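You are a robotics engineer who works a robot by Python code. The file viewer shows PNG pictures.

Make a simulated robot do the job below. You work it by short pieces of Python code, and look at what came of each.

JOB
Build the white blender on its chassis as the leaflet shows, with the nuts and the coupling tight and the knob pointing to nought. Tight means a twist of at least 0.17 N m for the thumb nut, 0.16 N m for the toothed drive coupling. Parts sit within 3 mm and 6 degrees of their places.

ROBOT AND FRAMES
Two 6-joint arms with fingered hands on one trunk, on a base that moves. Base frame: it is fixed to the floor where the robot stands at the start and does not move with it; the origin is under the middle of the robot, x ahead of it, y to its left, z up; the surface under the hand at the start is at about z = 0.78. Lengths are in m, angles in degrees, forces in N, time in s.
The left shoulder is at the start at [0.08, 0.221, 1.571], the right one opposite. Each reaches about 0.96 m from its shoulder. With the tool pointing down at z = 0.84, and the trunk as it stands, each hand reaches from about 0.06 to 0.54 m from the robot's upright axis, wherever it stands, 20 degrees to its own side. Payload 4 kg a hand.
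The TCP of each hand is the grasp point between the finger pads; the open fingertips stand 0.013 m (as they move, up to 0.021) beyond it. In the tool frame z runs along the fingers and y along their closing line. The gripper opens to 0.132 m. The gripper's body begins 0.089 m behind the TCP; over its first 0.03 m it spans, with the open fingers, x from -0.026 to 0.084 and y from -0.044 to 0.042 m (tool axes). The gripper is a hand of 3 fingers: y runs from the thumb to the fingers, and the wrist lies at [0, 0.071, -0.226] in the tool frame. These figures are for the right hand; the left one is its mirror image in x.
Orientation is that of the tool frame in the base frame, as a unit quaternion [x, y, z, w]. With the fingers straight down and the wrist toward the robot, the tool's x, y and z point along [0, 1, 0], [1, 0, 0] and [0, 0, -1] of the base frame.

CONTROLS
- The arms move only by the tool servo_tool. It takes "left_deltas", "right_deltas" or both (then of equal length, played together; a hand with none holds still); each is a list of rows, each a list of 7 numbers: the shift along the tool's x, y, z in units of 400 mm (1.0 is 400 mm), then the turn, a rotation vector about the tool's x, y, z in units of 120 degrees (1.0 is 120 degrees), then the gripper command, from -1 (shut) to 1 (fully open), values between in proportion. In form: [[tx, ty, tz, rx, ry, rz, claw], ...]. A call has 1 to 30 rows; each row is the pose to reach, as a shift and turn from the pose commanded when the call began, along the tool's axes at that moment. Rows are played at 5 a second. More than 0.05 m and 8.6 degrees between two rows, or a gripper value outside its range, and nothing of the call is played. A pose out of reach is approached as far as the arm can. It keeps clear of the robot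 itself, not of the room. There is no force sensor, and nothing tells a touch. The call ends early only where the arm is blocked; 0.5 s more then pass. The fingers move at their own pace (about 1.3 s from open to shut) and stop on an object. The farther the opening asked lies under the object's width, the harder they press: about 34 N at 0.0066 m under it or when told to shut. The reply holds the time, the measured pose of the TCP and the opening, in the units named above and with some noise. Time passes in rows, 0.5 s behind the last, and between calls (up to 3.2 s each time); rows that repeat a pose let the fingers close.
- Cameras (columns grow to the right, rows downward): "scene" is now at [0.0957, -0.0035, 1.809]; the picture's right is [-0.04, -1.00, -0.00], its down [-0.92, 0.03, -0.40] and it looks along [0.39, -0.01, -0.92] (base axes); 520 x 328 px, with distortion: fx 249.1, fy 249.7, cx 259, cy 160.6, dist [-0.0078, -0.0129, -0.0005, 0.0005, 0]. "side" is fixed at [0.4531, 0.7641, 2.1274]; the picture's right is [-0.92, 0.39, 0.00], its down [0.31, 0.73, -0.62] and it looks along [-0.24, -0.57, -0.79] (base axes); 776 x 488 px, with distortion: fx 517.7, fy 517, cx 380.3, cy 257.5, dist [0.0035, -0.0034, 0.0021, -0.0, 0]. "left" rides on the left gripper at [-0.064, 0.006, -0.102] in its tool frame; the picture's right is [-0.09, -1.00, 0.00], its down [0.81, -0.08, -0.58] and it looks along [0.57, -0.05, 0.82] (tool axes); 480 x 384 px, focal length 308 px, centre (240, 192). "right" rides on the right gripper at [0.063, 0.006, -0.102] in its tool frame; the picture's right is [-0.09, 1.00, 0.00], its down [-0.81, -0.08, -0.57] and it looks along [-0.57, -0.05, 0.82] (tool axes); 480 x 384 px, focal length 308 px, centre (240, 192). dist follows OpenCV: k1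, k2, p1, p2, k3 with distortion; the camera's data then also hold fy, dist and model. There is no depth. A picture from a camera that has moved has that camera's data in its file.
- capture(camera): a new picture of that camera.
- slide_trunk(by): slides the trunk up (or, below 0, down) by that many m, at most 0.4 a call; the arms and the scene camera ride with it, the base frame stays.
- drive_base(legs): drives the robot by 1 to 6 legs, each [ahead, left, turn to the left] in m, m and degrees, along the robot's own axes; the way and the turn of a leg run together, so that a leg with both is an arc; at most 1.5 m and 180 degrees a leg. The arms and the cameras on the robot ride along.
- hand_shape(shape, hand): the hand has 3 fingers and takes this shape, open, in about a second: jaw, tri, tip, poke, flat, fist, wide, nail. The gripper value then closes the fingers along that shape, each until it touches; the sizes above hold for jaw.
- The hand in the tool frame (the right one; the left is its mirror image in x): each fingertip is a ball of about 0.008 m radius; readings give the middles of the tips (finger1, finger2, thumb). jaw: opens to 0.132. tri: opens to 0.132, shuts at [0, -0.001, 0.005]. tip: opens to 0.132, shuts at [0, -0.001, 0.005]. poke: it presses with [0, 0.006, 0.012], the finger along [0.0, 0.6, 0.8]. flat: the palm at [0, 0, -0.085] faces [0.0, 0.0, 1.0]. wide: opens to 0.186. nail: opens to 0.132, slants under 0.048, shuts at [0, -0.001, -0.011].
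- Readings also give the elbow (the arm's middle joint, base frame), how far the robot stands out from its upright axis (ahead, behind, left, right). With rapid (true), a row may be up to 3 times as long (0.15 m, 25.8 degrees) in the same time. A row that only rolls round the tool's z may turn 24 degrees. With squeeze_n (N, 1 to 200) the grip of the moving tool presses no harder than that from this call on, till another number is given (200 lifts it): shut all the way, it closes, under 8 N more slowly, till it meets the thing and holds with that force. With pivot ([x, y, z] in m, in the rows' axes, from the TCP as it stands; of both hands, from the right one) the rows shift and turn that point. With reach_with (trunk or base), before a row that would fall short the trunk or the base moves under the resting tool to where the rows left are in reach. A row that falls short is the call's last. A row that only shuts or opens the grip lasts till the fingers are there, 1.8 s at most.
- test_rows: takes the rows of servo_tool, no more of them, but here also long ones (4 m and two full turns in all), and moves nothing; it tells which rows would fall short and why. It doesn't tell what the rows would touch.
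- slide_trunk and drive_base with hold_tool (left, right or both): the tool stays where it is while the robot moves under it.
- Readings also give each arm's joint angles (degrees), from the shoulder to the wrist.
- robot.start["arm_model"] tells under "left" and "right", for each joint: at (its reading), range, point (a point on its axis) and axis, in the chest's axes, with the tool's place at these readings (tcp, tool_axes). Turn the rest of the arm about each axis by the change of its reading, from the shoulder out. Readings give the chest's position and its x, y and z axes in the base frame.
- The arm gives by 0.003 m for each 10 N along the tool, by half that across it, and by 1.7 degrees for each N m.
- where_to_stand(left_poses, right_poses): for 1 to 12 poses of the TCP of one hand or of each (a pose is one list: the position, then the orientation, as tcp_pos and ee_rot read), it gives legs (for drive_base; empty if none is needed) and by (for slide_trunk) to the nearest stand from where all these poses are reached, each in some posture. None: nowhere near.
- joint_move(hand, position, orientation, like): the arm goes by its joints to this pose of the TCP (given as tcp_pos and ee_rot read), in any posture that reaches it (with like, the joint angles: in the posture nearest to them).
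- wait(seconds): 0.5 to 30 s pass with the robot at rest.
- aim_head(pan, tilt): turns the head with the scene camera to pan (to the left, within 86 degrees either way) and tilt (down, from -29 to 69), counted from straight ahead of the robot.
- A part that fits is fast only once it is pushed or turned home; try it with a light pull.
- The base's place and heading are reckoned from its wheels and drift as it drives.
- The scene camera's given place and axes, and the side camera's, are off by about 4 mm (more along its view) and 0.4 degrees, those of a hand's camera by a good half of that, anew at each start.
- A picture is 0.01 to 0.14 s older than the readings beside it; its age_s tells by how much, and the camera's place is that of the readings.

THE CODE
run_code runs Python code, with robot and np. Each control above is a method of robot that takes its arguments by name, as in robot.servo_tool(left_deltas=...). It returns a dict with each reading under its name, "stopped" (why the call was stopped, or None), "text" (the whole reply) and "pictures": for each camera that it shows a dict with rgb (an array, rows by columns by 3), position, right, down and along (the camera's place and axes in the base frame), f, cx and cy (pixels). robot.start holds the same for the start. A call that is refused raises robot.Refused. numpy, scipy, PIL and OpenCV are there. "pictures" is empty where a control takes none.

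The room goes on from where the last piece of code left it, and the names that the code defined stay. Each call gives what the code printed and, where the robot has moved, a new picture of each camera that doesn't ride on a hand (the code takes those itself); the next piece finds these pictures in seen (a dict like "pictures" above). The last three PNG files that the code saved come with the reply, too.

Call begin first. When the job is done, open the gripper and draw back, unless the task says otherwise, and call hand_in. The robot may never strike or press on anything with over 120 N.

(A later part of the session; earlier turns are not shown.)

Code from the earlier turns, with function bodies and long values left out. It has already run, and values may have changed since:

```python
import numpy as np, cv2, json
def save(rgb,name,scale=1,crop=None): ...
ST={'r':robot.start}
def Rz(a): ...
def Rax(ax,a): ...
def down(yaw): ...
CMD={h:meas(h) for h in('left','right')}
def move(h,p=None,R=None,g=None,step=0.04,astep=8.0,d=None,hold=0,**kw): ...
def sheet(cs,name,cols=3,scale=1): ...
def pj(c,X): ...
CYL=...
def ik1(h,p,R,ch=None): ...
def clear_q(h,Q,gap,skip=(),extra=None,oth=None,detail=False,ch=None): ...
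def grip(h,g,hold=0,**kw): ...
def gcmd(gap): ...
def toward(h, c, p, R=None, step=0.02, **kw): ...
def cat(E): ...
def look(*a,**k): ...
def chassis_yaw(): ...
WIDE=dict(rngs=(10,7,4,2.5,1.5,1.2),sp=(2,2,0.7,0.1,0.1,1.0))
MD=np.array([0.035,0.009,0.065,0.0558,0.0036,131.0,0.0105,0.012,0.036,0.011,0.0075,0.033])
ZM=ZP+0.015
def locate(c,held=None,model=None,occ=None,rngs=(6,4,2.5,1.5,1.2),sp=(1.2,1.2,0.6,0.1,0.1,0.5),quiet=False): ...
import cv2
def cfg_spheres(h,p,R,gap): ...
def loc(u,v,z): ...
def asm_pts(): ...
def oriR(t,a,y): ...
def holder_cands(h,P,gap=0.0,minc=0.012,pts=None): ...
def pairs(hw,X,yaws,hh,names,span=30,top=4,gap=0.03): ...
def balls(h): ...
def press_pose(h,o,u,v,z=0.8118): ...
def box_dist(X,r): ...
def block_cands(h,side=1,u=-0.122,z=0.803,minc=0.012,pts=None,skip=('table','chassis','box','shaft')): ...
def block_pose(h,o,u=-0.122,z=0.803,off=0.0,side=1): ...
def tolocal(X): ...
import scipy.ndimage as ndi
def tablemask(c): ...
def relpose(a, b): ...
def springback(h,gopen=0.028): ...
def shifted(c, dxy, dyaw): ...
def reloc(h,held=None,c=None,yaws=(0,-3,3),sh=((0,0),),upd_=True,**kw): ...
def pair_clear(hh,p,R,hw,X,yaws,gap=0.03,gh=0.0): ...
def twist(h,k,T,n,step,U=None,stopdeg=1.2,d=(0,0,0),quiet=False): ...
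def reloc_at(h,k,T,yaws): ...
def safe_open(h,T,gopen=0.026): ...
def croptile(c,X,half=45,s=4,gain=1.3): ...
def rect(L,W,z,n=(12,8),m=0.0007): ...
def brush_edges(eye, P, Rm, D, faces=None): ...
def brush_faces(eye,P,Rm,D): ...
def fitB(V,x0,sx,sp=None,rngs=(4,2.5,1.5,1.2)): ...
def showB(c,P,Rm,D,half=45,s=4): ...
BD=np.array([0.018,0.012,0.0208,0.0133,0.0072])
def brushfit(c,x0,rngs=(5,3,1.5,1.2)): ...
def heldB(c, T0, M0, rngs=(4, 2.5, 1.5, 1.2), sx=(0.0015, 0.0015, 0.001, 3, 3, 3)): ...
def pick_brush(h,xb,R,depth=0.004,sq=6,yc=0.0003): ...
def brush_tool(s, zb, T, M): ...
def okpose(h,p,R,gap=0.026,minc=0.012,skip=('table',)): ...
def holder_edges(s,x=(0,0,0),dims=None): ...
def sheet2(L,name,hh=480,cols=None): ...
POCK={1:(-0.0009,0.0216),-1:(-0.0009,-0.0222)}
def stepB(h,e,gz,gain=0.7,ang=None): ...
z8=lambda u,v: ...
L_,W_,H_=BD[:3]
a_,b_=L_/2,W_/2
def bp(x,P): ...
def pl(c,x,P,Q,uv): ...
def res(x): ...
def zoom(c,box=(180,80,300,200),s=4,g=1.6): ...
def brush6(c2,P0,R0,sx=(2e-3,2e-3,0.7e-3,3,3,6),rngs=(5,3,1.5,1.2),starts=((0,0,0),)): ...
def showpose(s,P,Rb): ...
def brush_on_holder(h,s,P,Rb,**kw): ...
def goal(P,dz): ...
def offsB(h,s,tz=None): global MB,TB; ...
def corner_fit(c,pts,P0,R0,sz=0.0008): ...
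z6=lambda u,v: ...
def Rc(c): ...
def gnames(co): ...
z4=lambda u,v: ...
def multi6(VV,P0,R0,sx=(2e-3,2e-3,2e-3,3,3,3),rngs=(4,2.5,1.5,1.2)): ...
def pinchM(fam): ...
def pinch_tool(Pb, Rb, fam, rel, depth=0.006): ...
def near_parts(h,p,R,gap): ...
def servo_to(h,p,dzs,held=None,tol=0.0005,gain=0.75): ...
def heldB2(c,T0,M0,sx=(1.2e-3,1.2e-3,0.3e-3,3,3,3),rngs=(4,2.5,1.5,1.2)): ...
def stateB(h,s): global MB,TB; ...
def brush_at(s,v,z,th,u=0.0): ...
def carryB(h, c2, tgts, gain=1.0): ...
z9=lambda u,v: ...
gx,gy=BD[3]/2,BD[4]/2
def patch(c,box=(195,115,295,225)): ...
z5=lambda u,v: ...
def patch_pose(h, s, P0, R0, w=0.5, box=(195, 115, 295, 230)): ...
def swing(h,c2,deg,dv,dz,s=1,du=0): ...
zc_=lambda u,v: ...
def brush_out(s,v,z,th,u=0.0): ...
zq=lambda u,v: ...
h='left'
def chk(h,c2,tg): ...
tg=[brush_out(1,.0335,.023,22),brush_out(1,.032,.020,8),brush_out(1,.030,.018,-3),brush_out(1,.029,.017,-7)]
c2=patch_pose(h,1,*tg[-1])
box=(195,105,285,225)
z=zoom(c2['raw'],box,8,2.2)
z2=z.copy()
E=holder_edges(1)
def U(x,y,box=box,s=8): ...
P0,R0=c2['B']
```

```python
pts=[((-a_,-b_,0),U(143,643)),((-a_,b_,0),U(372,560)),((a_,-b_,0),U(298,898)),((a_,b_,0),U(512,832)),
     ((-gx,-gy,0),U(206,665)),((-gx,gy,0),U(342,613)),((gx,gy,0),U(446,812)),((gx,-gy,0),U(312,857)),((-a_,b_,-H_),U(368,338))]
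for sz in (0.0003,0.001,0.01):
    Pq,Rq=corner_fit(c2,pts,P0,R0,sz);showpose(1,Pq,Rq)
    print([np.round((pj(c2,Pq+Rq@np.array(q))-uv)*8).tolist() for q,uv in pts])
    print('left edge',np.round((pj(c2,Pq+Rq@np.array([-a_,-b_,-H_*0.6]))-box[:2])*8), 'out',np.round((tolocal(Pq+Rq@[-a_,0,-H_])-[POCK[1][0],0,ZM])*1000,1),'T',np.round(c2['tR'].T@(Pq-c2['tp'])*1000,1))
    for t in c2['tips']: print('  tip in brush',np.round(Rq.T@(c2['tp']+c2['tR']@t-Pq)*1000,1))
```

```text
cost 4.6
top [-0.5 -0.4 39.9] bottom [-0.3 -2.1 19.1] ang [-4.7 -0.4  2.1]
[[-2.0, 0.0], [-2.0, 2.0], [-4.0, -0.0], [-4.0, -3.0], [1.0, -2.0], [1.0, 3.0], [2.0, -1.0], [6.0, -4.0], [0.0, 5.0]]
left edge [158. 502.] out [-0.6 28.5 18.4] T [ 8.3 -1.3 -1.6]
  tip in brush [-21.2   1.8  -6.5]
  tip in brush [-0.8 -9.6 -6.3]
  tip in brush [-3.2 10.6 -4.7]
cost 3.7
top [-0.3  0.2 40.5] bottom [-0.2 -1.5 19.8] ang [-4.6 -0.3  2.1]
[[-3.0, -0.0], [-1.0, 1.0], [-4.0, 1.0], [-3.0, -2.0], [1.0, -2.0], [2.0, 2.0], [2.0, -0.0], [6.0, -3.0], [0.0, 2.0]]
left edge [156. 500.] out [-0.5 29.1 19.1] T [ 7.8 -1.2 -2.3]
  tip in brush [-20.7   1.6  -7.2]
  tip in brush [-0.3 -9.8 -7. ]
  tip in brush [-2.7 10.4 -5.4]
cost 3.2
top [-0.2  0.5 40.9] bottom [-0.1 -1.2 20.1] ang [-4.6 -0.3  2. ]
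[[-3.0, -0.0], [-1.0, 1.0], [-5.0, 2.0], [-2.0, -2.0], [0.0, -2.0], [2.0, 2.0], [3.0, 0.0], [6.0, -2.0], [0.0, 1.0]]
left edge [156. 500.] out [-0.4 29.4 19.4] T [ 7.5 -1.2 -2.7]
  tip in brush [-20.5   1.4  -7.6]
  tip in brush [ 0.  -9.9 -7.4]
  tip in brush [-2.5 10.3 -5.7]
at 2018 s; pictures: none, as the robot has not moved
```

```python
Pq,Rq=corner_fit(c2,pts,P0,R0,0.001);c2['B']=(Pq,Rq)
TB=c2['tR'].T@(Pq-c2['tp']);MB=c2['tR'].T@Rq
print(patch(c2['raw']))
tg=[brush_out(1,.0297,.0135,-7)]
chk(h,c2,tg+[brush_out(1,.032,.006,-7)])
carryB(h,c2,tg)
def lookB(s=1,w=0.5,box=(195,105,285,225)):
    c=look(h,w=w);c2=locate(c,(TB,0.014,0.025),quiet=True,**WIDE);c2['B']=(c2['tp']+c2['tR']@TB,c2['tR']@MB)
    Pq,Rq=c2['B'];showpose(s,Pq,Rq);print('out',np.round((tolocal(Pq+Rq@[-a_,0,-H_])-[POCK[s][0],0,ZM])*[1,s,1]*1000,1),'patch',patch2(c),'moff',np.round(c2['moff']*[1000,1000,1],1))
    z=zoom(c,box,7,2.2);z2=z.copy()
    for E,col in((holder_edges(s,c2['moff']),(255,0,0)),(brush_edges(c2['position'],Pq,Rq,BD),(0,255,255))):
        for p in pj(c2,cat(E)[0]): cv2.circle(z2,(int((p[0]-box[0])*7),int((p[1]-box[1])*7)),2,col,-1)
    c2['im']=np.hstack([z,z2]);return c2
def patch2(c,box=(195,135,285,235)):
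    a=c['rgb'][box[1]:box[3],box[0]:box[2]].astype(float);r,g,b=a[...,0],a[...,1],a[...,2]
    m=((g-b)>0.10*g)&(r>g*0.98)&(r<g*1.38)&(g>35);m=ndi.binary_opening(m,iterations=2);lab,n=ndi.label(m);o=[]
    for i in range(1,n+1):
        yy,xx=np.nonzero(lab==i)
        if 250<len(xx)<750: w,V_=np.linalg.eigh(np.cov(xx,yy));o.append((round(float(xx.mean())+box[0],1),round(float(yy.mean())+box[1],1),len(xx),np.round(np.sqrt(12*w),1).tolist()))
    return o
print(patch2(c2['raw']))
c2=lookB();save(c2['im'],'a.png')
```

```text
cost 3.7
[(259.3, 119.4, 232, [10.9, 24.2], -81), (235.3, 196.3, 377, [14.7, 25.2], 33)]
[ 0.689  -0.4092  0.8877] marg 11.4 (0.013, 'fixed', (0, 29)) parts 0.0094
[ 0.6888 -0.407   0.8802] marg 11.2 (0.009, 'fixed', (0, 29)) parts 0.0027
[(235.1, 195.9, 460, [16.7, 27.2])]
top [-0.8  1.6 34.7] bottom [-0.8 -0.9 14.1] ang [-6.9 -0.  -0.1]
out [-0.8 29.6 13. ] patch [(214.8, 138.2, 279, [7.8, 43.8]), (275.9, 164.8, 252, [10.8, 27.3]), (235.2, 196.1, 463, [16.8, 27.2])] moff [-0.4 -0.6 -0.5]
at 2020 s; pictures: scene, side, a.png
```

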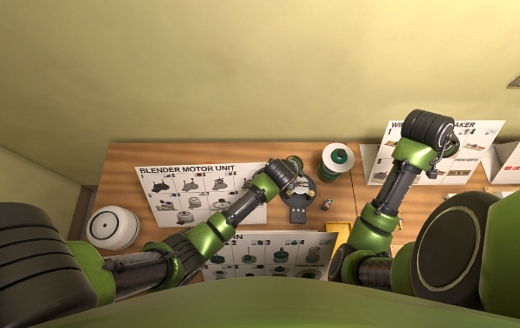

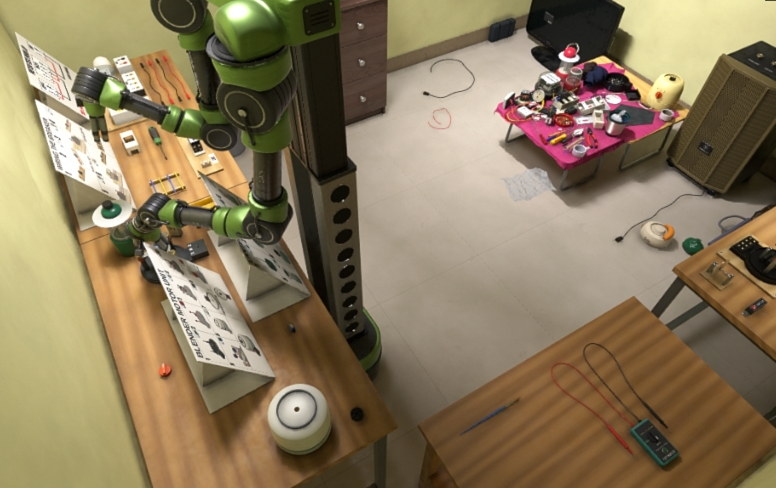

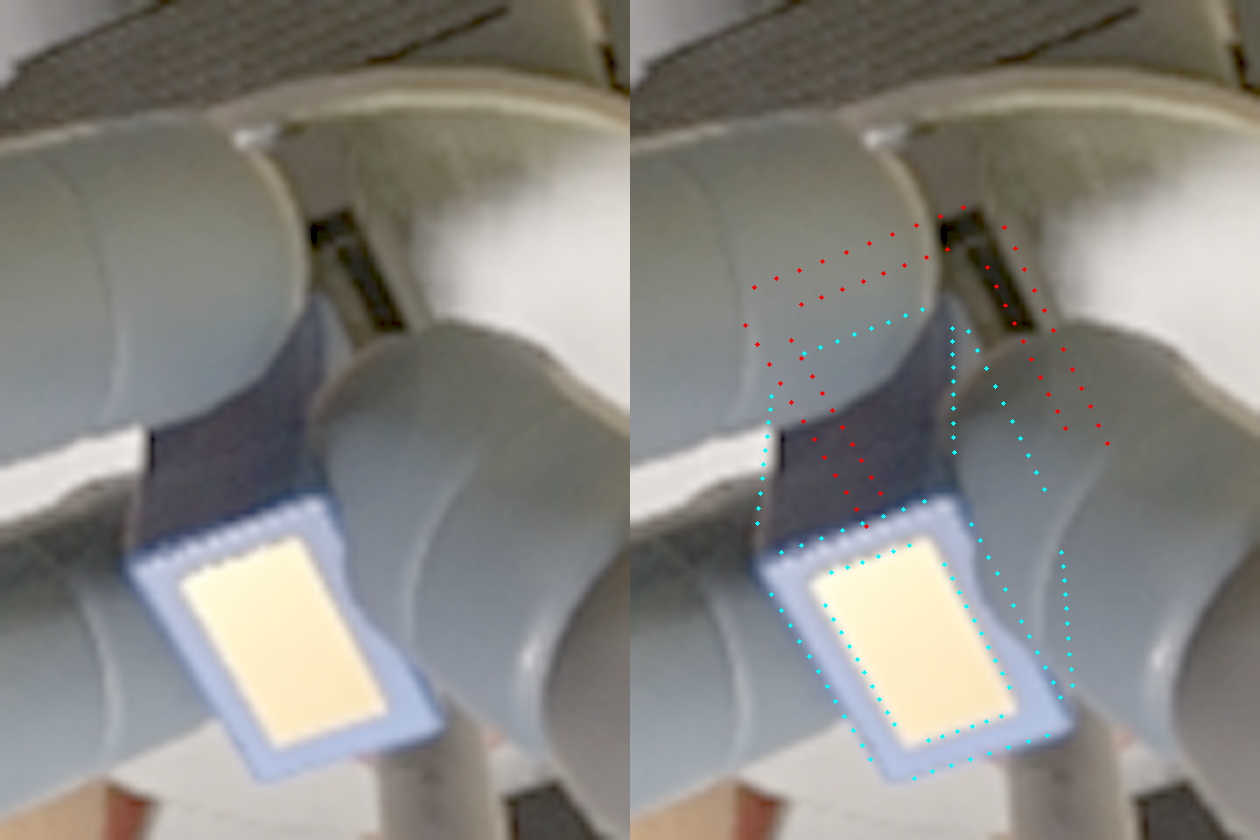

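```python
Rc_=Rz(chassis_yaw())
move(h,d=Rc_@[0.0009,0.0003,0],verbose=False)
c2=lookB();i1=c2['im']
move(h,d=Rc_@[0,0,-0.003],step=0.0015,verbose=False)
c2=lookB();save(np.vstack([i1[100:600],c2['im'][100:]]),'a.png')
```

```text
top [ 0.2  1.9 35.1] bottom [ 0.2 -0.6 14.5] ang [-6.9 -0.1 -0. ]
out [ 0.2 29.9 13.4] patch [(235.2, 196.1, 463, [16.7, 27.3])] moff [-0.4 -0.6 -0.6]
top [ 2.   1.4 31.8] bottom [ 2.  -1.1 11.2] ang [-6.9 -0.1 -0.1]
out [ 2.  29.5 10.1] patch [(234.7, 197.0, 408, [15.6, 26.0])] moff [-0.5 -0.6 -0.5]
at 2022 s; pictures: scene, side, a.png
```

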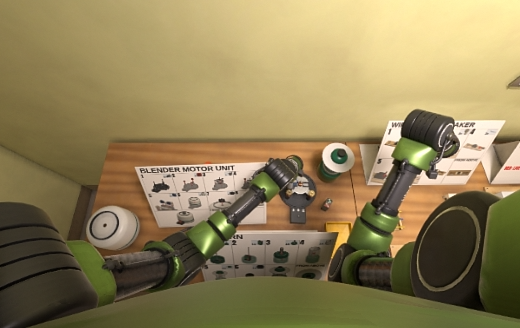

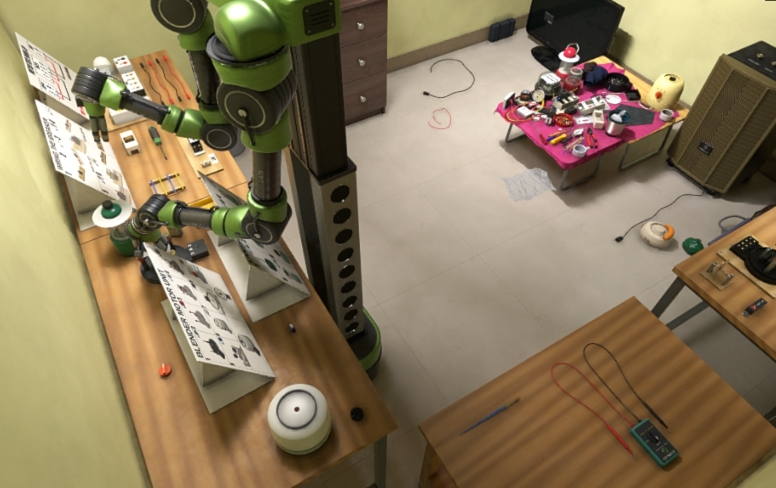

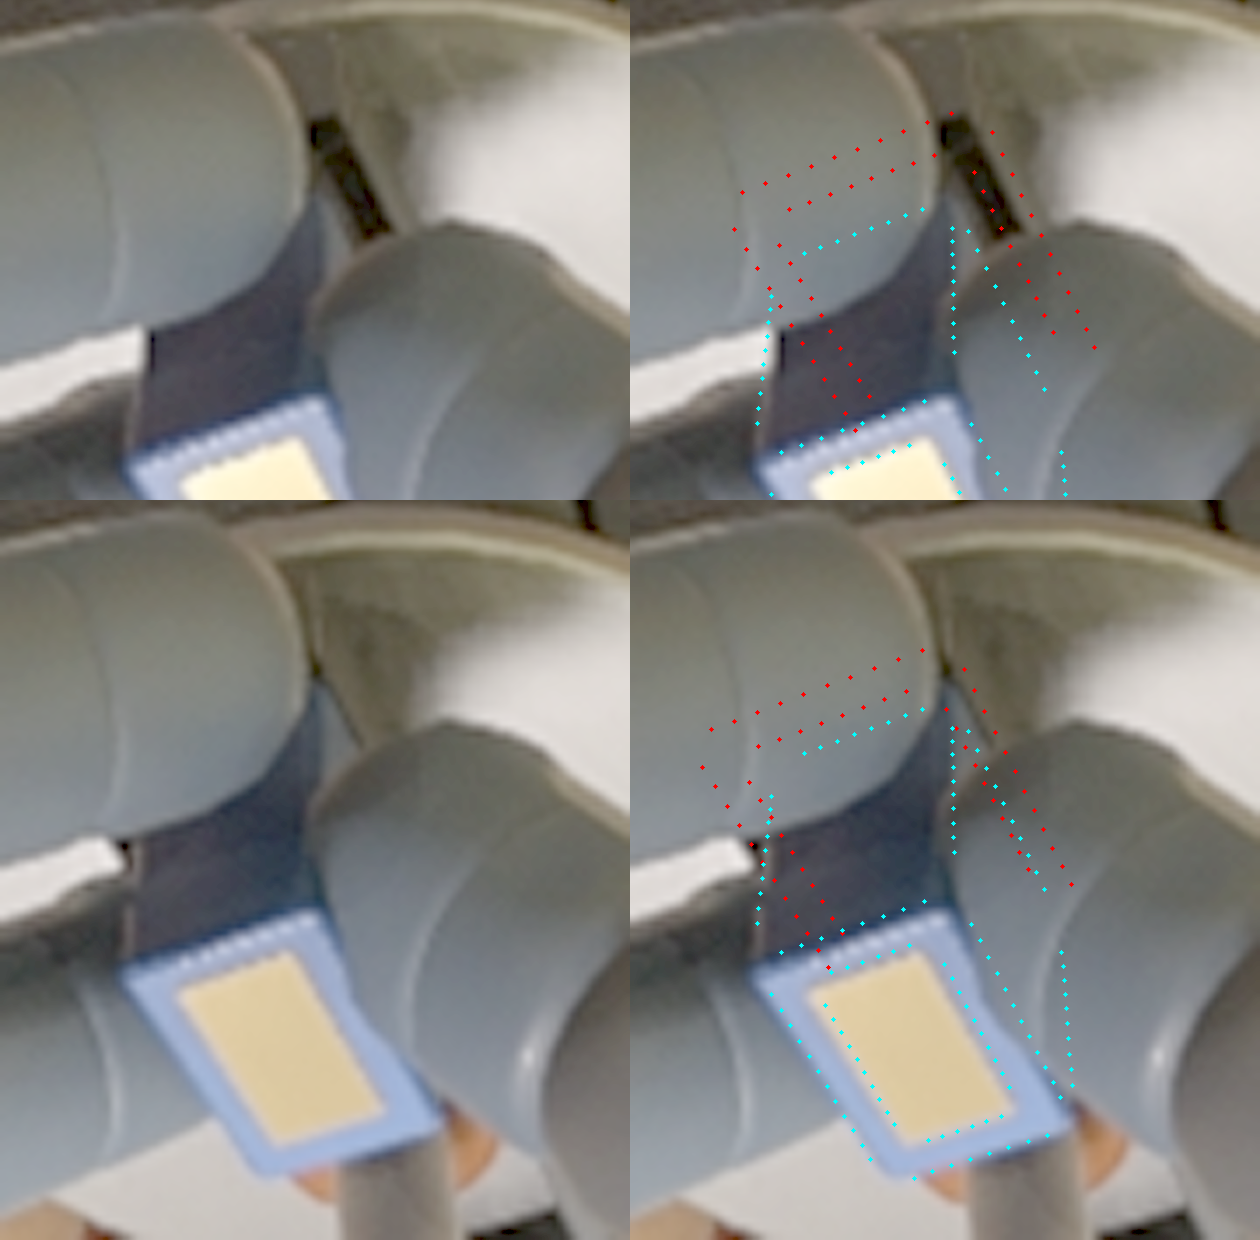

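```python
move(h,d=Rc_@[-0.0015,0.0005,0.0008],verbose=False)
c2=lookB();save(c2['im'],'a.png')
```

```text
top [ 0.1  1.8 32.3] bottom [ 0.1 -0.7 11.6] ang [-6.9 -0.  -0.1]
out [ 0.1 29.8 10.6] patch [(235.1, 196.6, 427, [16.0, 26.4])] moff [-0.5 -0.7 -0.5]
at 2023 s; pictures: scene, side, a.png
```

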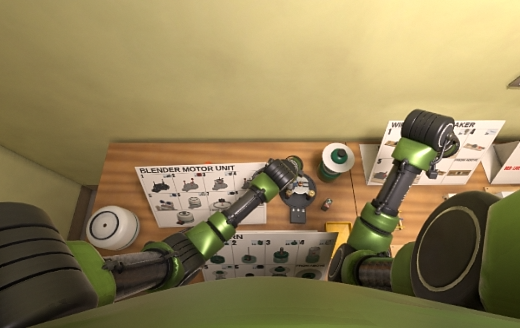

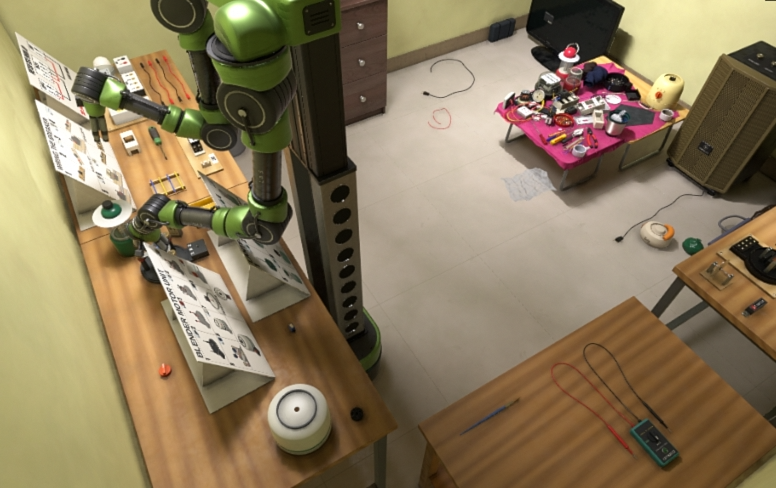

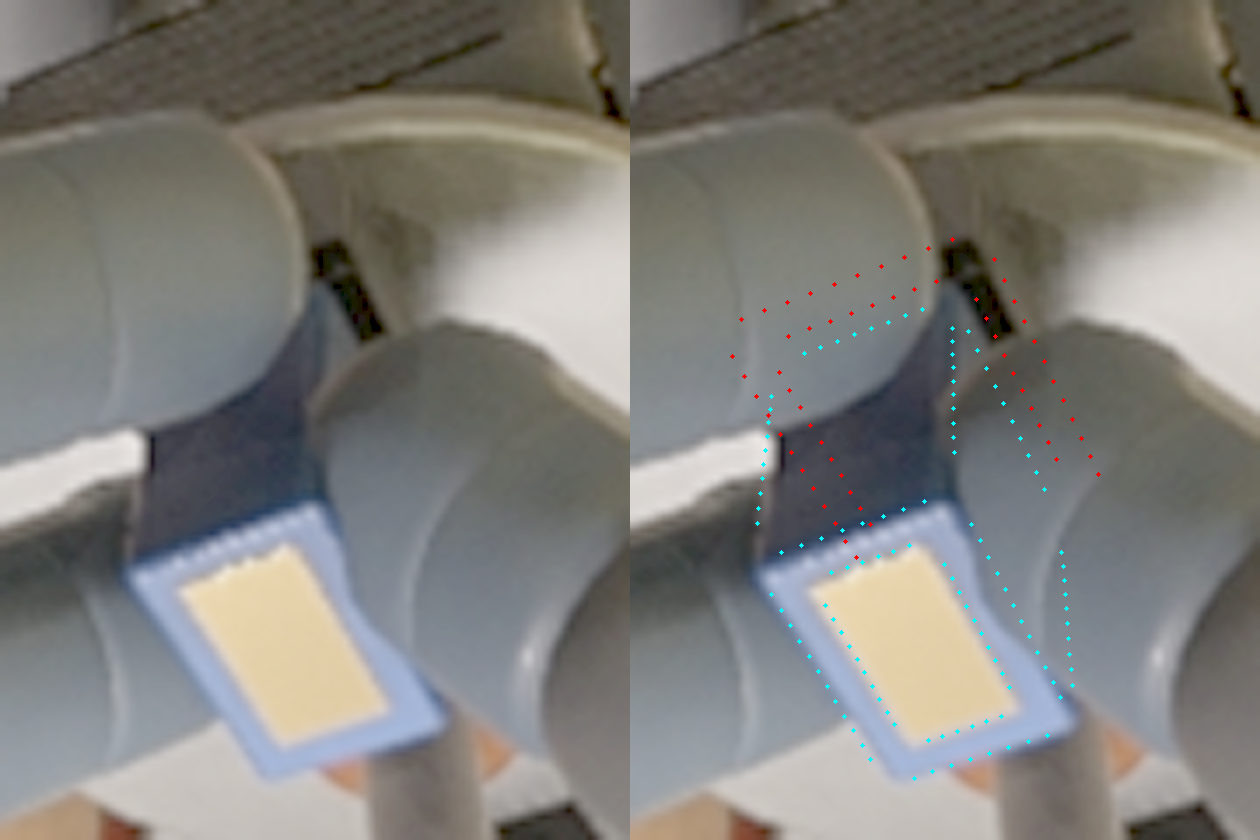

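```python
move(h,d=Rc_@[-0.0006,-0.0002,0.0],verbose=False)
move(h,d=Rc_@[0,0,-0.0015],verbose=False)
c2=lookB();save(c2['im'],'a.png')
```

```text
top [-1.   1.2 31. ] bottom [-0.9 -1.3 10.3] ang [-6.8 -0.1 -0. ]
out [-0.9 29.3  9.2] patch [(235.2, 196.6, 422, [15.9, 26.1])] moff [-0.5 -0.6 -0.5]
at 2025 s; pictures: scene, side, a.png
```

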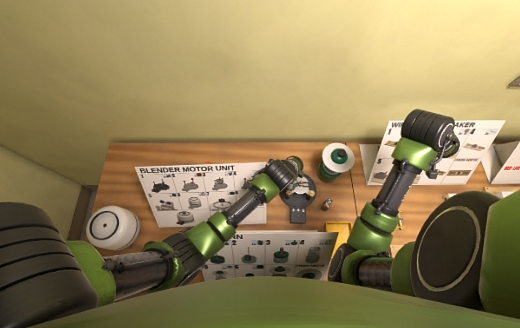

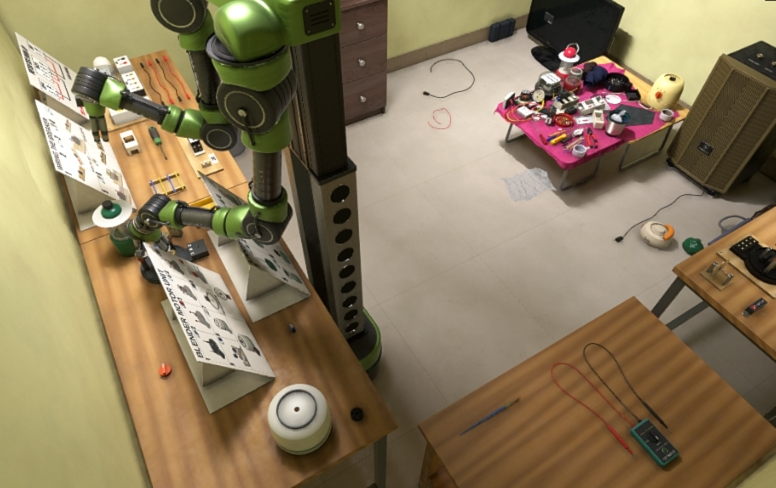

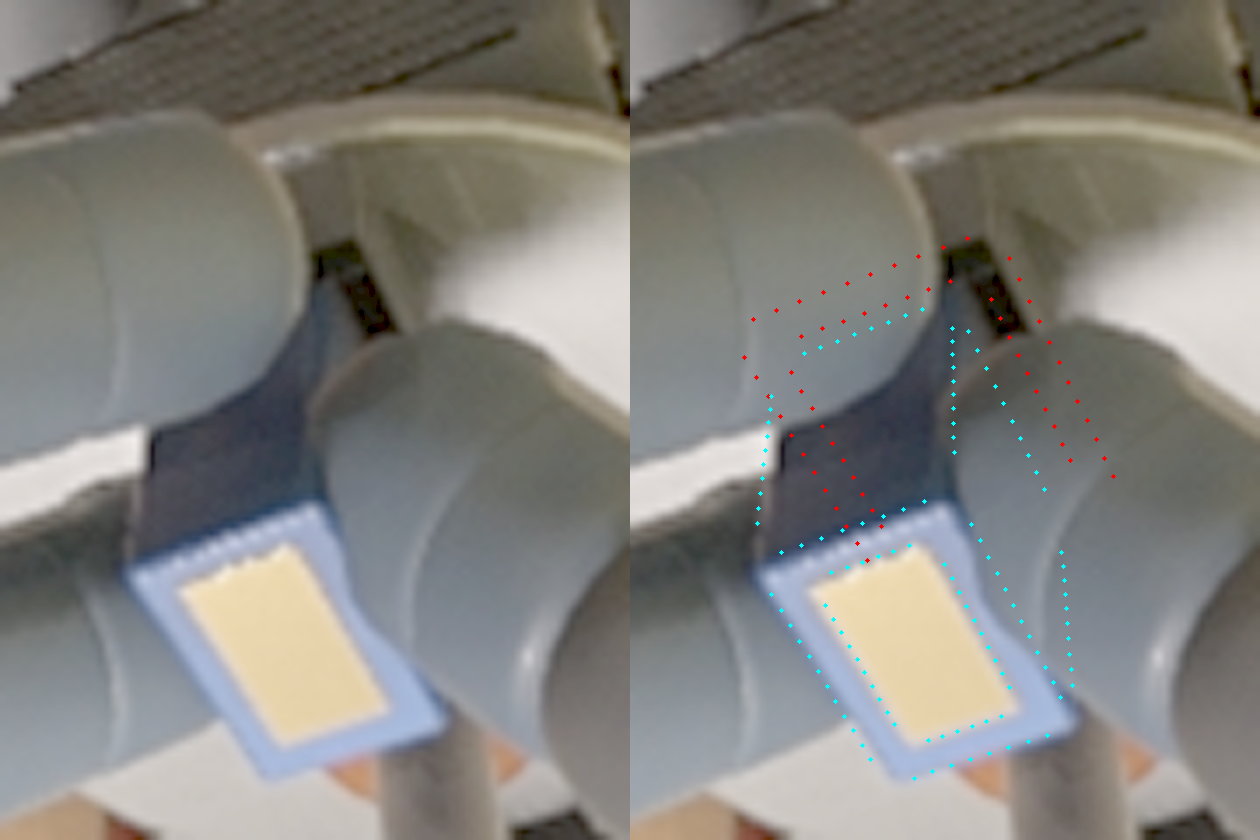

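```python
move(h,d=Rc_@[0.0004,0.0007,0.0],verbose=False)
move(h,d=Rc_@[0,0,-0.002],step=0.001,verbose=False)
c2=lookB();save(c2['im'],'a.png')
```

```text
top [-1.   2.  29.1] bottom [-1.  -0.5  8.5] ang [-6.9 -0.1 -0. ]
out [-1.  30.   7.4] patch [(214.1, 139.1, 344, [9.5, 46.4]), (234.9, 196.8, 442, [16.1, 27.1])] moff [-0.5 -0.6 -0.6]
at 2026 s; pictures: scene, side, a.png
```

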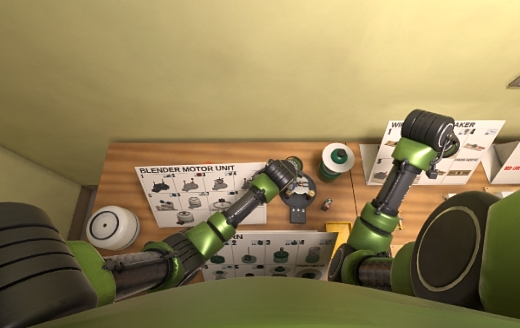

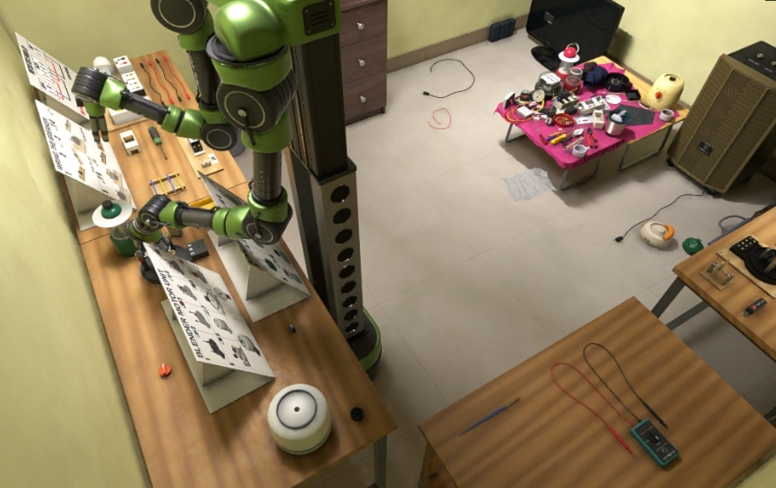

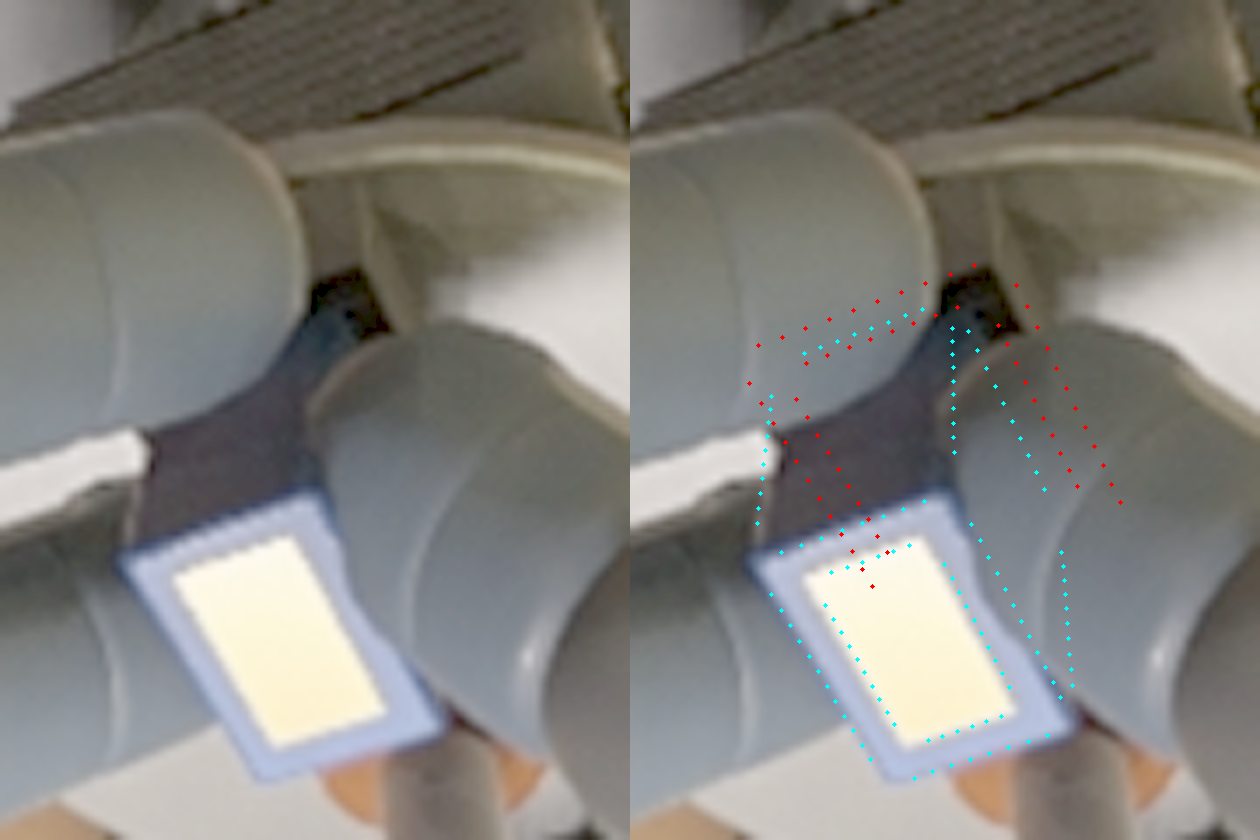

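```python
move(h,d=Rc_@[0.0003,0.0,-0.002],step=0.001,verbose=False)
c2=lookB();save(c2['im'],'a.png')
```

```text
top [-0.8  3.2 26.9] bottom [-0.8  0.7  6.2] ang [-6.9 -0.1 -0. ]
out [-0.8 31.3  5.1] patch [(238.6, 193.6, 356, [15.2, 23.0])] moff [-0.5 -0.6 -0.5]
at 2029 s; pictures: scene, side, a.png
```

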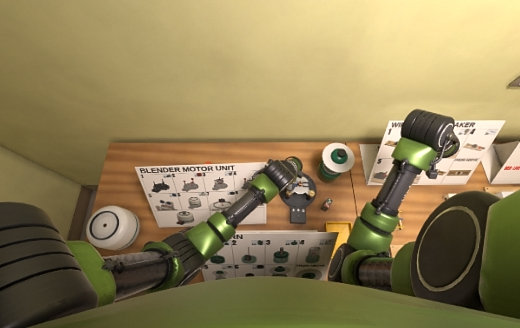

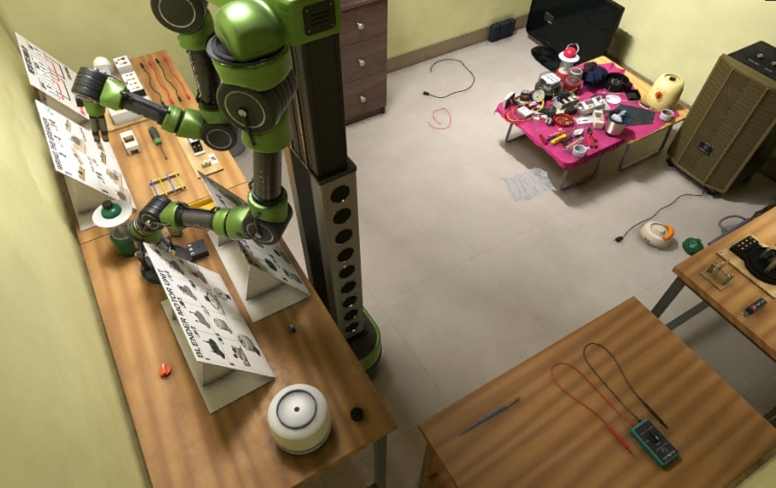

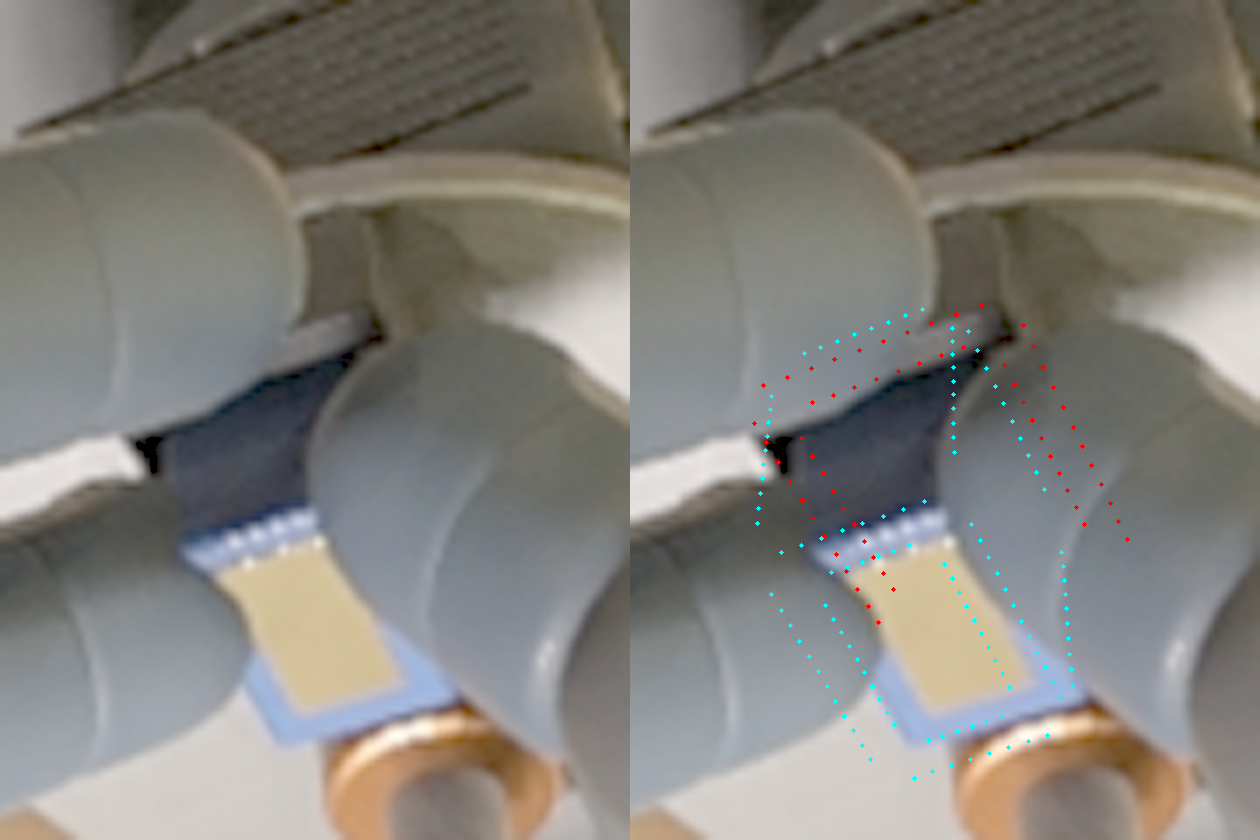

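```python
r=grip(h,gcmd(0.014),hold=2)
move(h,d=(0,0,0.012),step=0.004,verbose=False)
c=look(h,w=0.5);c3=locate(c,None,quiet=False,**WIDE)
P1,R1=brush_out(1,.0306,.001,0)
Pq,Rq,n,im=brush6(c3,P1,R1,sx=(1.5e-3,1.5e-3,2e-3,3,3,3),rngs=(4,2.5,1.5,1.2));showpose(1,Pq,Rq);print(n)
save(im,'a.png');save(c['rgb'],'b.png',2)
```

```text
[n 176 mad 0.24 d [-0.3  0.8 -0.5] 0.3 m [-0.5 -0.6 -0.5]]top [-0.4 -0.8 21.7] bottom [ 1.1 -1.1  0.9] ang [-0.7 -4.3 -2.8]
66
at 2033 s; pictures: scene, side, a.png, b.png
```

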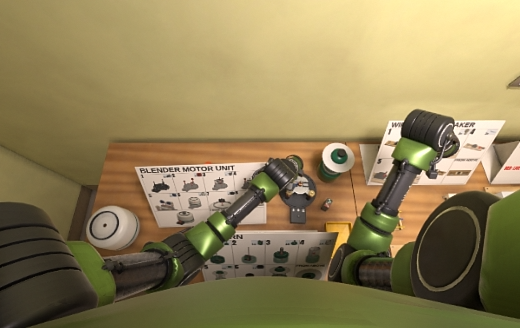

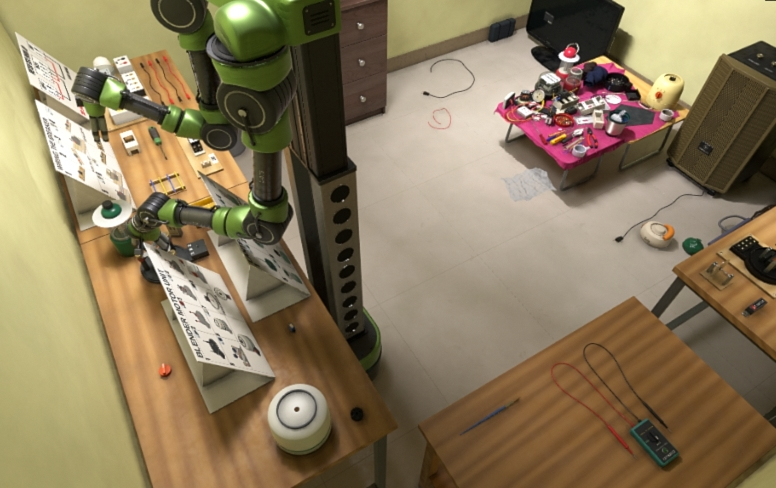

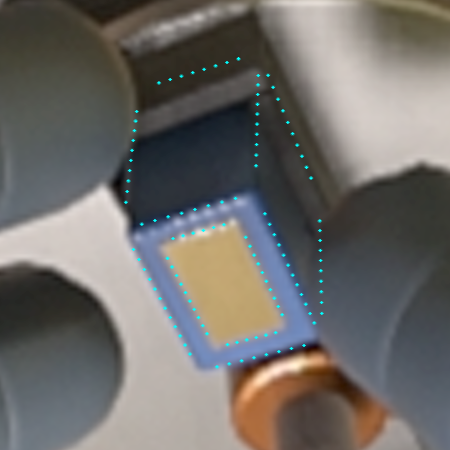

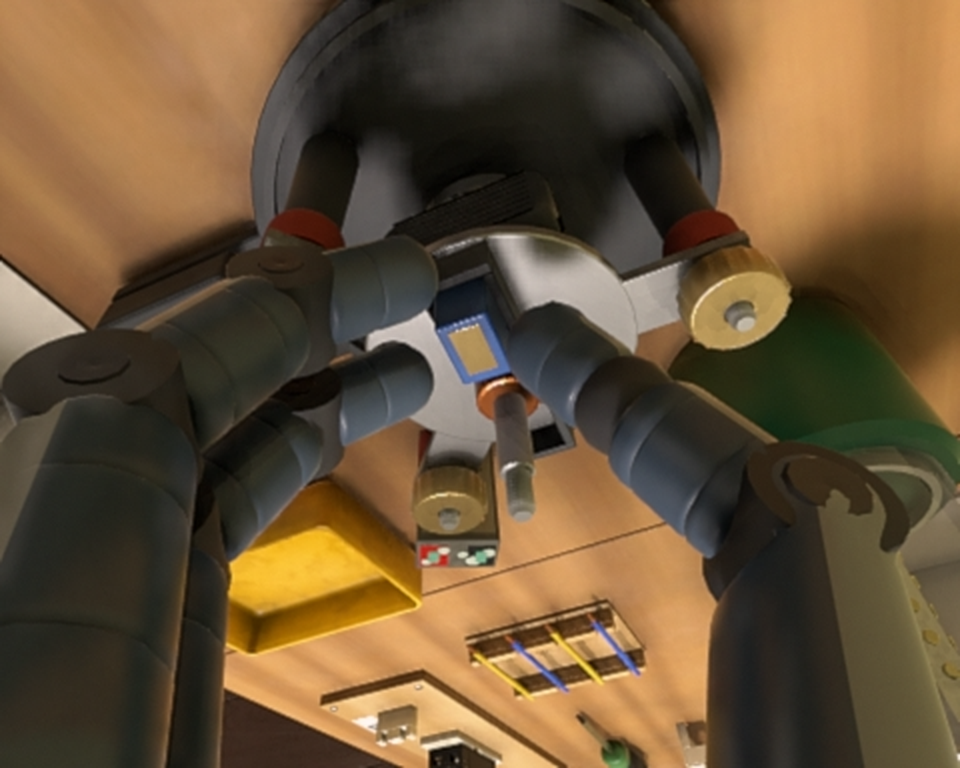

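```python
print(np.round(c['tips']*1000,1),np.round(CMD[h][1],3))
top=loc(POCK[1][0],POCK[1][1],ZM+0.0217)
for yw in (155,165,175,185,200):
  for tl in (0,10):
    R=Rz(chassis_yaw())@Rax((1,0,0),tl)@Rz(-chassis_yaw())@down(yw);p=top+[0,0,0.008-0.003]-R@[0,-0.009,0.004];q,m=ik1(h,p,R)
    print(yw,tl,round(float(m)),clear_q(h,q[None],0.002,('table',)+tuple(CYL),detail=True),round(float(near_parts(h,p,R,0.002)),4))
```

```text
[[-11.9  15.5   4.6]
 [ 11.6  14.5   5.2]
 [ -0.3 -16.3   4.1]] [[-0.422 -0.906  0.001]
 [-0.894  0.417 -0.162]
 [ 0.147 -0.069 -0.987]]
155 0 18 (0.032, 'fixed', (0, 34)) 0.0043
155 10 20 (0.047, 'fixed', (0, 34)) 0.0021
165 0 33 (0.024, 'fixed', (0, 34)) 0.0038
165 10 33 (0.041, 'fixed', (0, 34)) 0.0045
175 0 45 (0.02, 'fixed', (0, 34)) 0.002
175 10 45 (0.039, 'fixed', (0, 34)) 0.0036
185 0 49 (0.021, 'fixed', (0, 34)) 0.0011
185 10 45 (0.041, 'fixed', (0, 34)) 0.0024
200 0 43 (0.028, 'fixed', (0, 34)) 0.0017
200 10 37 (0.049, 'fixed', (0, 34)) 0.001
at 2033 s; pictures: none, as the robot has not moved
```

```python
R=down(158)
move(h,d=(0,0.002,0.004),verbose=False)
p=top+Rc_@[0,0.002,0]+[0,0,0.008+0.008]-R@[0,-0.009,0.004]
c=look(h);c3=locate(c,None,**WIDE)
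toward(h,c3,p,R,step=0.006)
r=grip(h,-1,hold=1,squeeze_n=200)
c=look(h,w=0.5);c3=locate(c,None,**WIDE)
tt=lambda c3:np.round((tolocal(c3['tp']+c3['tR']@c3['tips'][2])-np.r_[POCK[1],ZM])*1000,1)
print(tt(c3),np.round(c['tips']*1000,1))
save(c['rgb'],'b.png',2)
```

```text
[n 183 mad 0.27 d [-0.3  1.7 -0.1] 0.3 m [-0.6 -0.7 -0.4]][n 194 mad 0.23 d [-0.7  0.4 -0.5] 0.2 m [-0.4 -0.5 -0.5]][-11.2   7.4  42.3] [[-11.9  -2.4   0.8]
 [ 12.2  -4.3   1. ]
 [  0.2   3.9  -0.3]]
at 2037 s; pictures: scene, side, b.png
```

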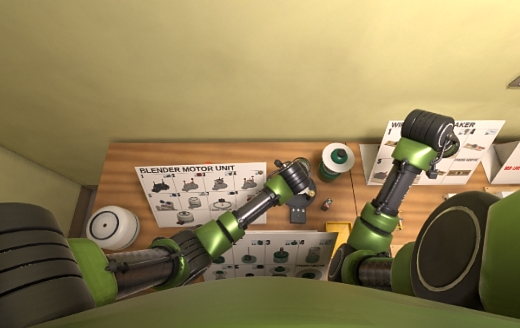

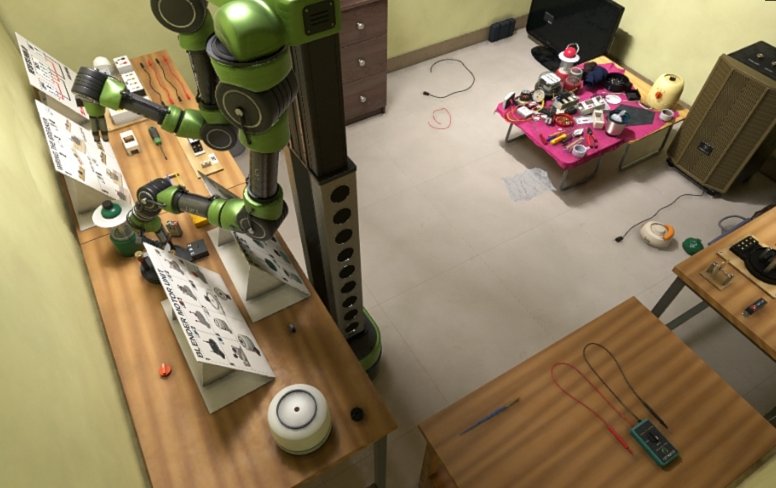

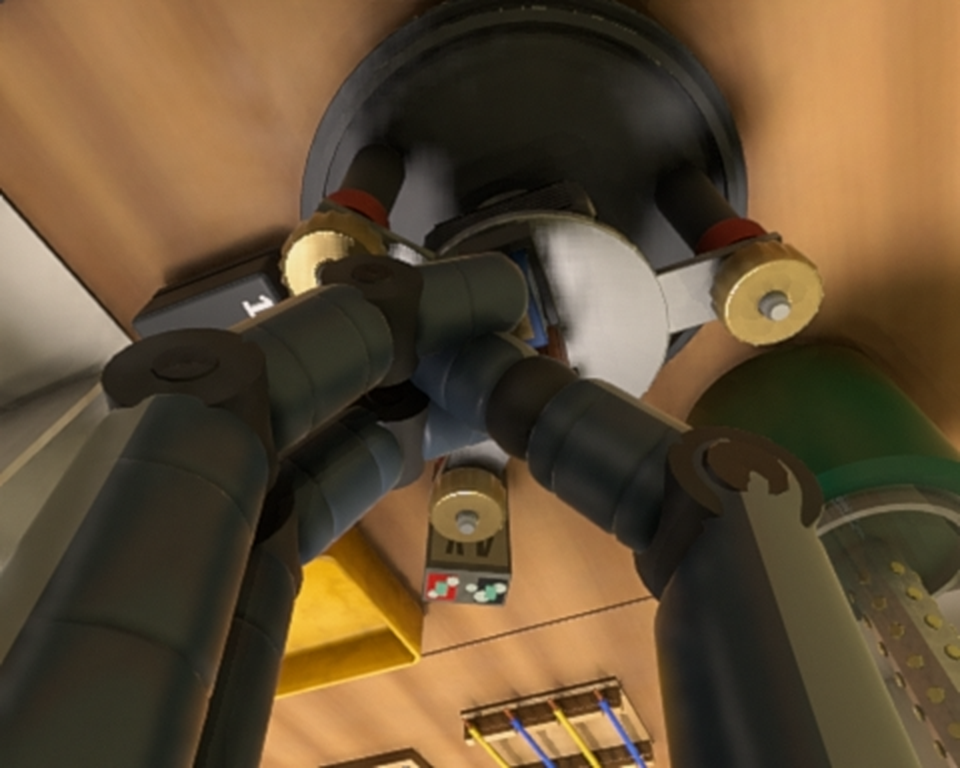

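```python
r=grip(h,gcmd(0.004),hold=2)
def tipon(h,s,z,dv=0.002,k=2,step=0.004):
    c=look(h,w=0.5);c3=locate(c,None,quiet=True,**WIDE);t=c3['tp']+c3['tR']@c3['tips'][k]
    d=loc(POCK[s][0],POCK[s][1]+s*dv,ZM+z)-t;print('tip',np.round((tolocal(t)-np.r_[POCK[s],ZM])*1000,1),'-> d',np.round(d*1000,1));move(h,d=d,step=step,verbose=False);return c3
tipon(h,1,0.0217+0.008+0.005)
c3=tipon(h,1,0.0217+0.008+0.002)
L=[]
for dz in (-0.002,-0.002,-0.002,-0.001):
    move(h,d=(0,0,dz),step=0.001,verbose=False)
    c=look(h,w=0.5);c3=locate(c,None,quiet=True,**WIDE);print(dz,tt(c3),np.round(c['tips'][2]*1000,1),np.round((c['tp']-CMD[h][0])*1000,1));L.append(zoom(c,(180,110,320,230),3,1.8))
sheet(L,'a.png',2)
```

```text
tip [-8.9  6.8 42.6] -> d [ 9.2 -4.  -7.9]
tip [-0.7  2.7 34.1] -> d [ 0.7 -0.6 -2.4]
-0.002 [ 0.4  2.3 32.4] [-0.3  1.5 -0.5] [-2.6 -1.2  2.3]
-0.002 [ 0.6  2.3 32. ] [-0.3  1.5 -0.5] [-2.4 -0.5  4.4]
-0.002 [ 1.2  1.2 31.8] [-0.3  1.5 -0.5] [-0.8 -2.2  7.7]
-0.001 [ 1.4  1.1 31.5] [-0.3  1.5 -0.5] [-0.6 -2.3  8.4]
at 2045 s; pictures: scene, side, a.png
```

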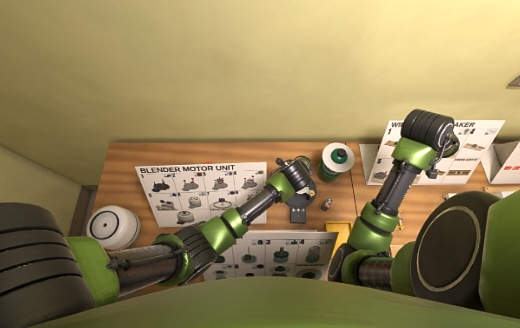

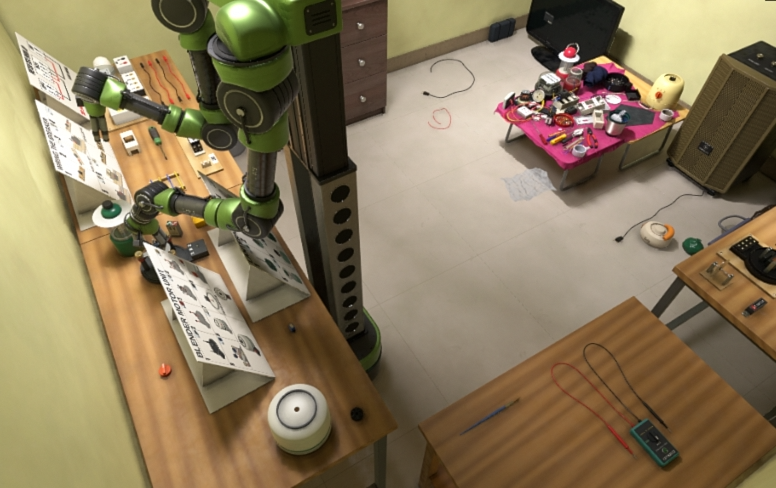

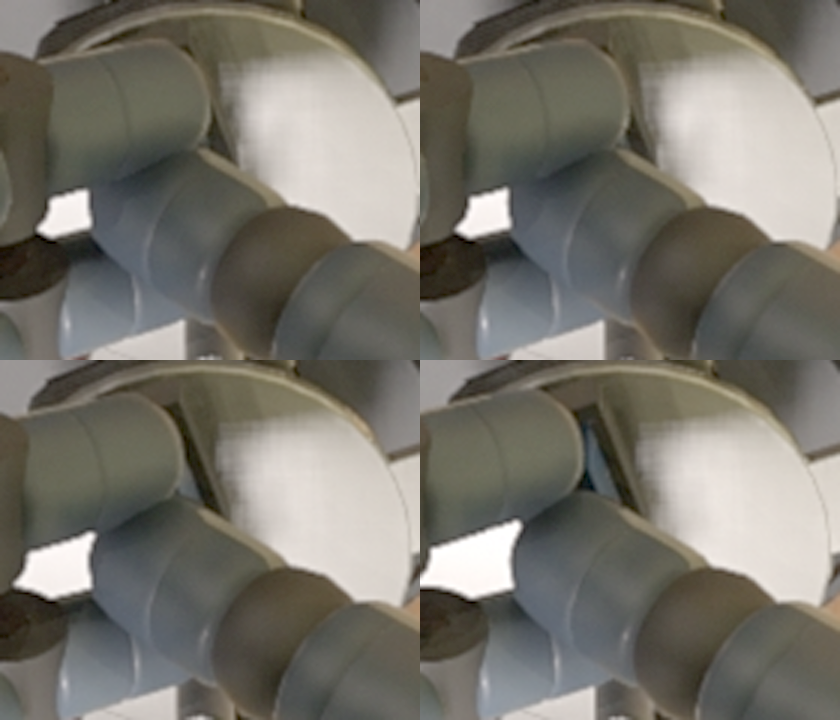

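```python
move(h,d=(0,0,0.022),step=0.006,verbose=False)
grip(h,gcmd(0.05),hold=1)
move(h,d=(0,0.0,0.004),verbose=False)
c=look(h,w=0.5);ca=locate(c,None,**WIDE);print(np.round(c['tips']*1000,1))
Pq,Rq,n,im=brush6(ca,P1,R1,sx=(1.5e-3,1.5e-3,2e-3,3,3,3),rngs=(4,2.5,1.5,1.2));showpose(1,Pq,Rq);print(n)
save(im,'a.png');save(c['rgb'],'b.png',2)
```

```text
[n 218 mad 0.23 d [-0.8  2.2  0.3] 0.1 m [-1.3 -0.7 -0.5]][[-11.9  33.6   5.6]
 [ 12.5  33.    4.5]
 [  0.  -33.5   3.7]]
top [-0.1 -0.9 21.3] bottom [-0.8 -0.4  0.5] ang [ 1.2  2.  -0.2]
85
at 2049 s; pictures: scene, side, a.png, b.png
```

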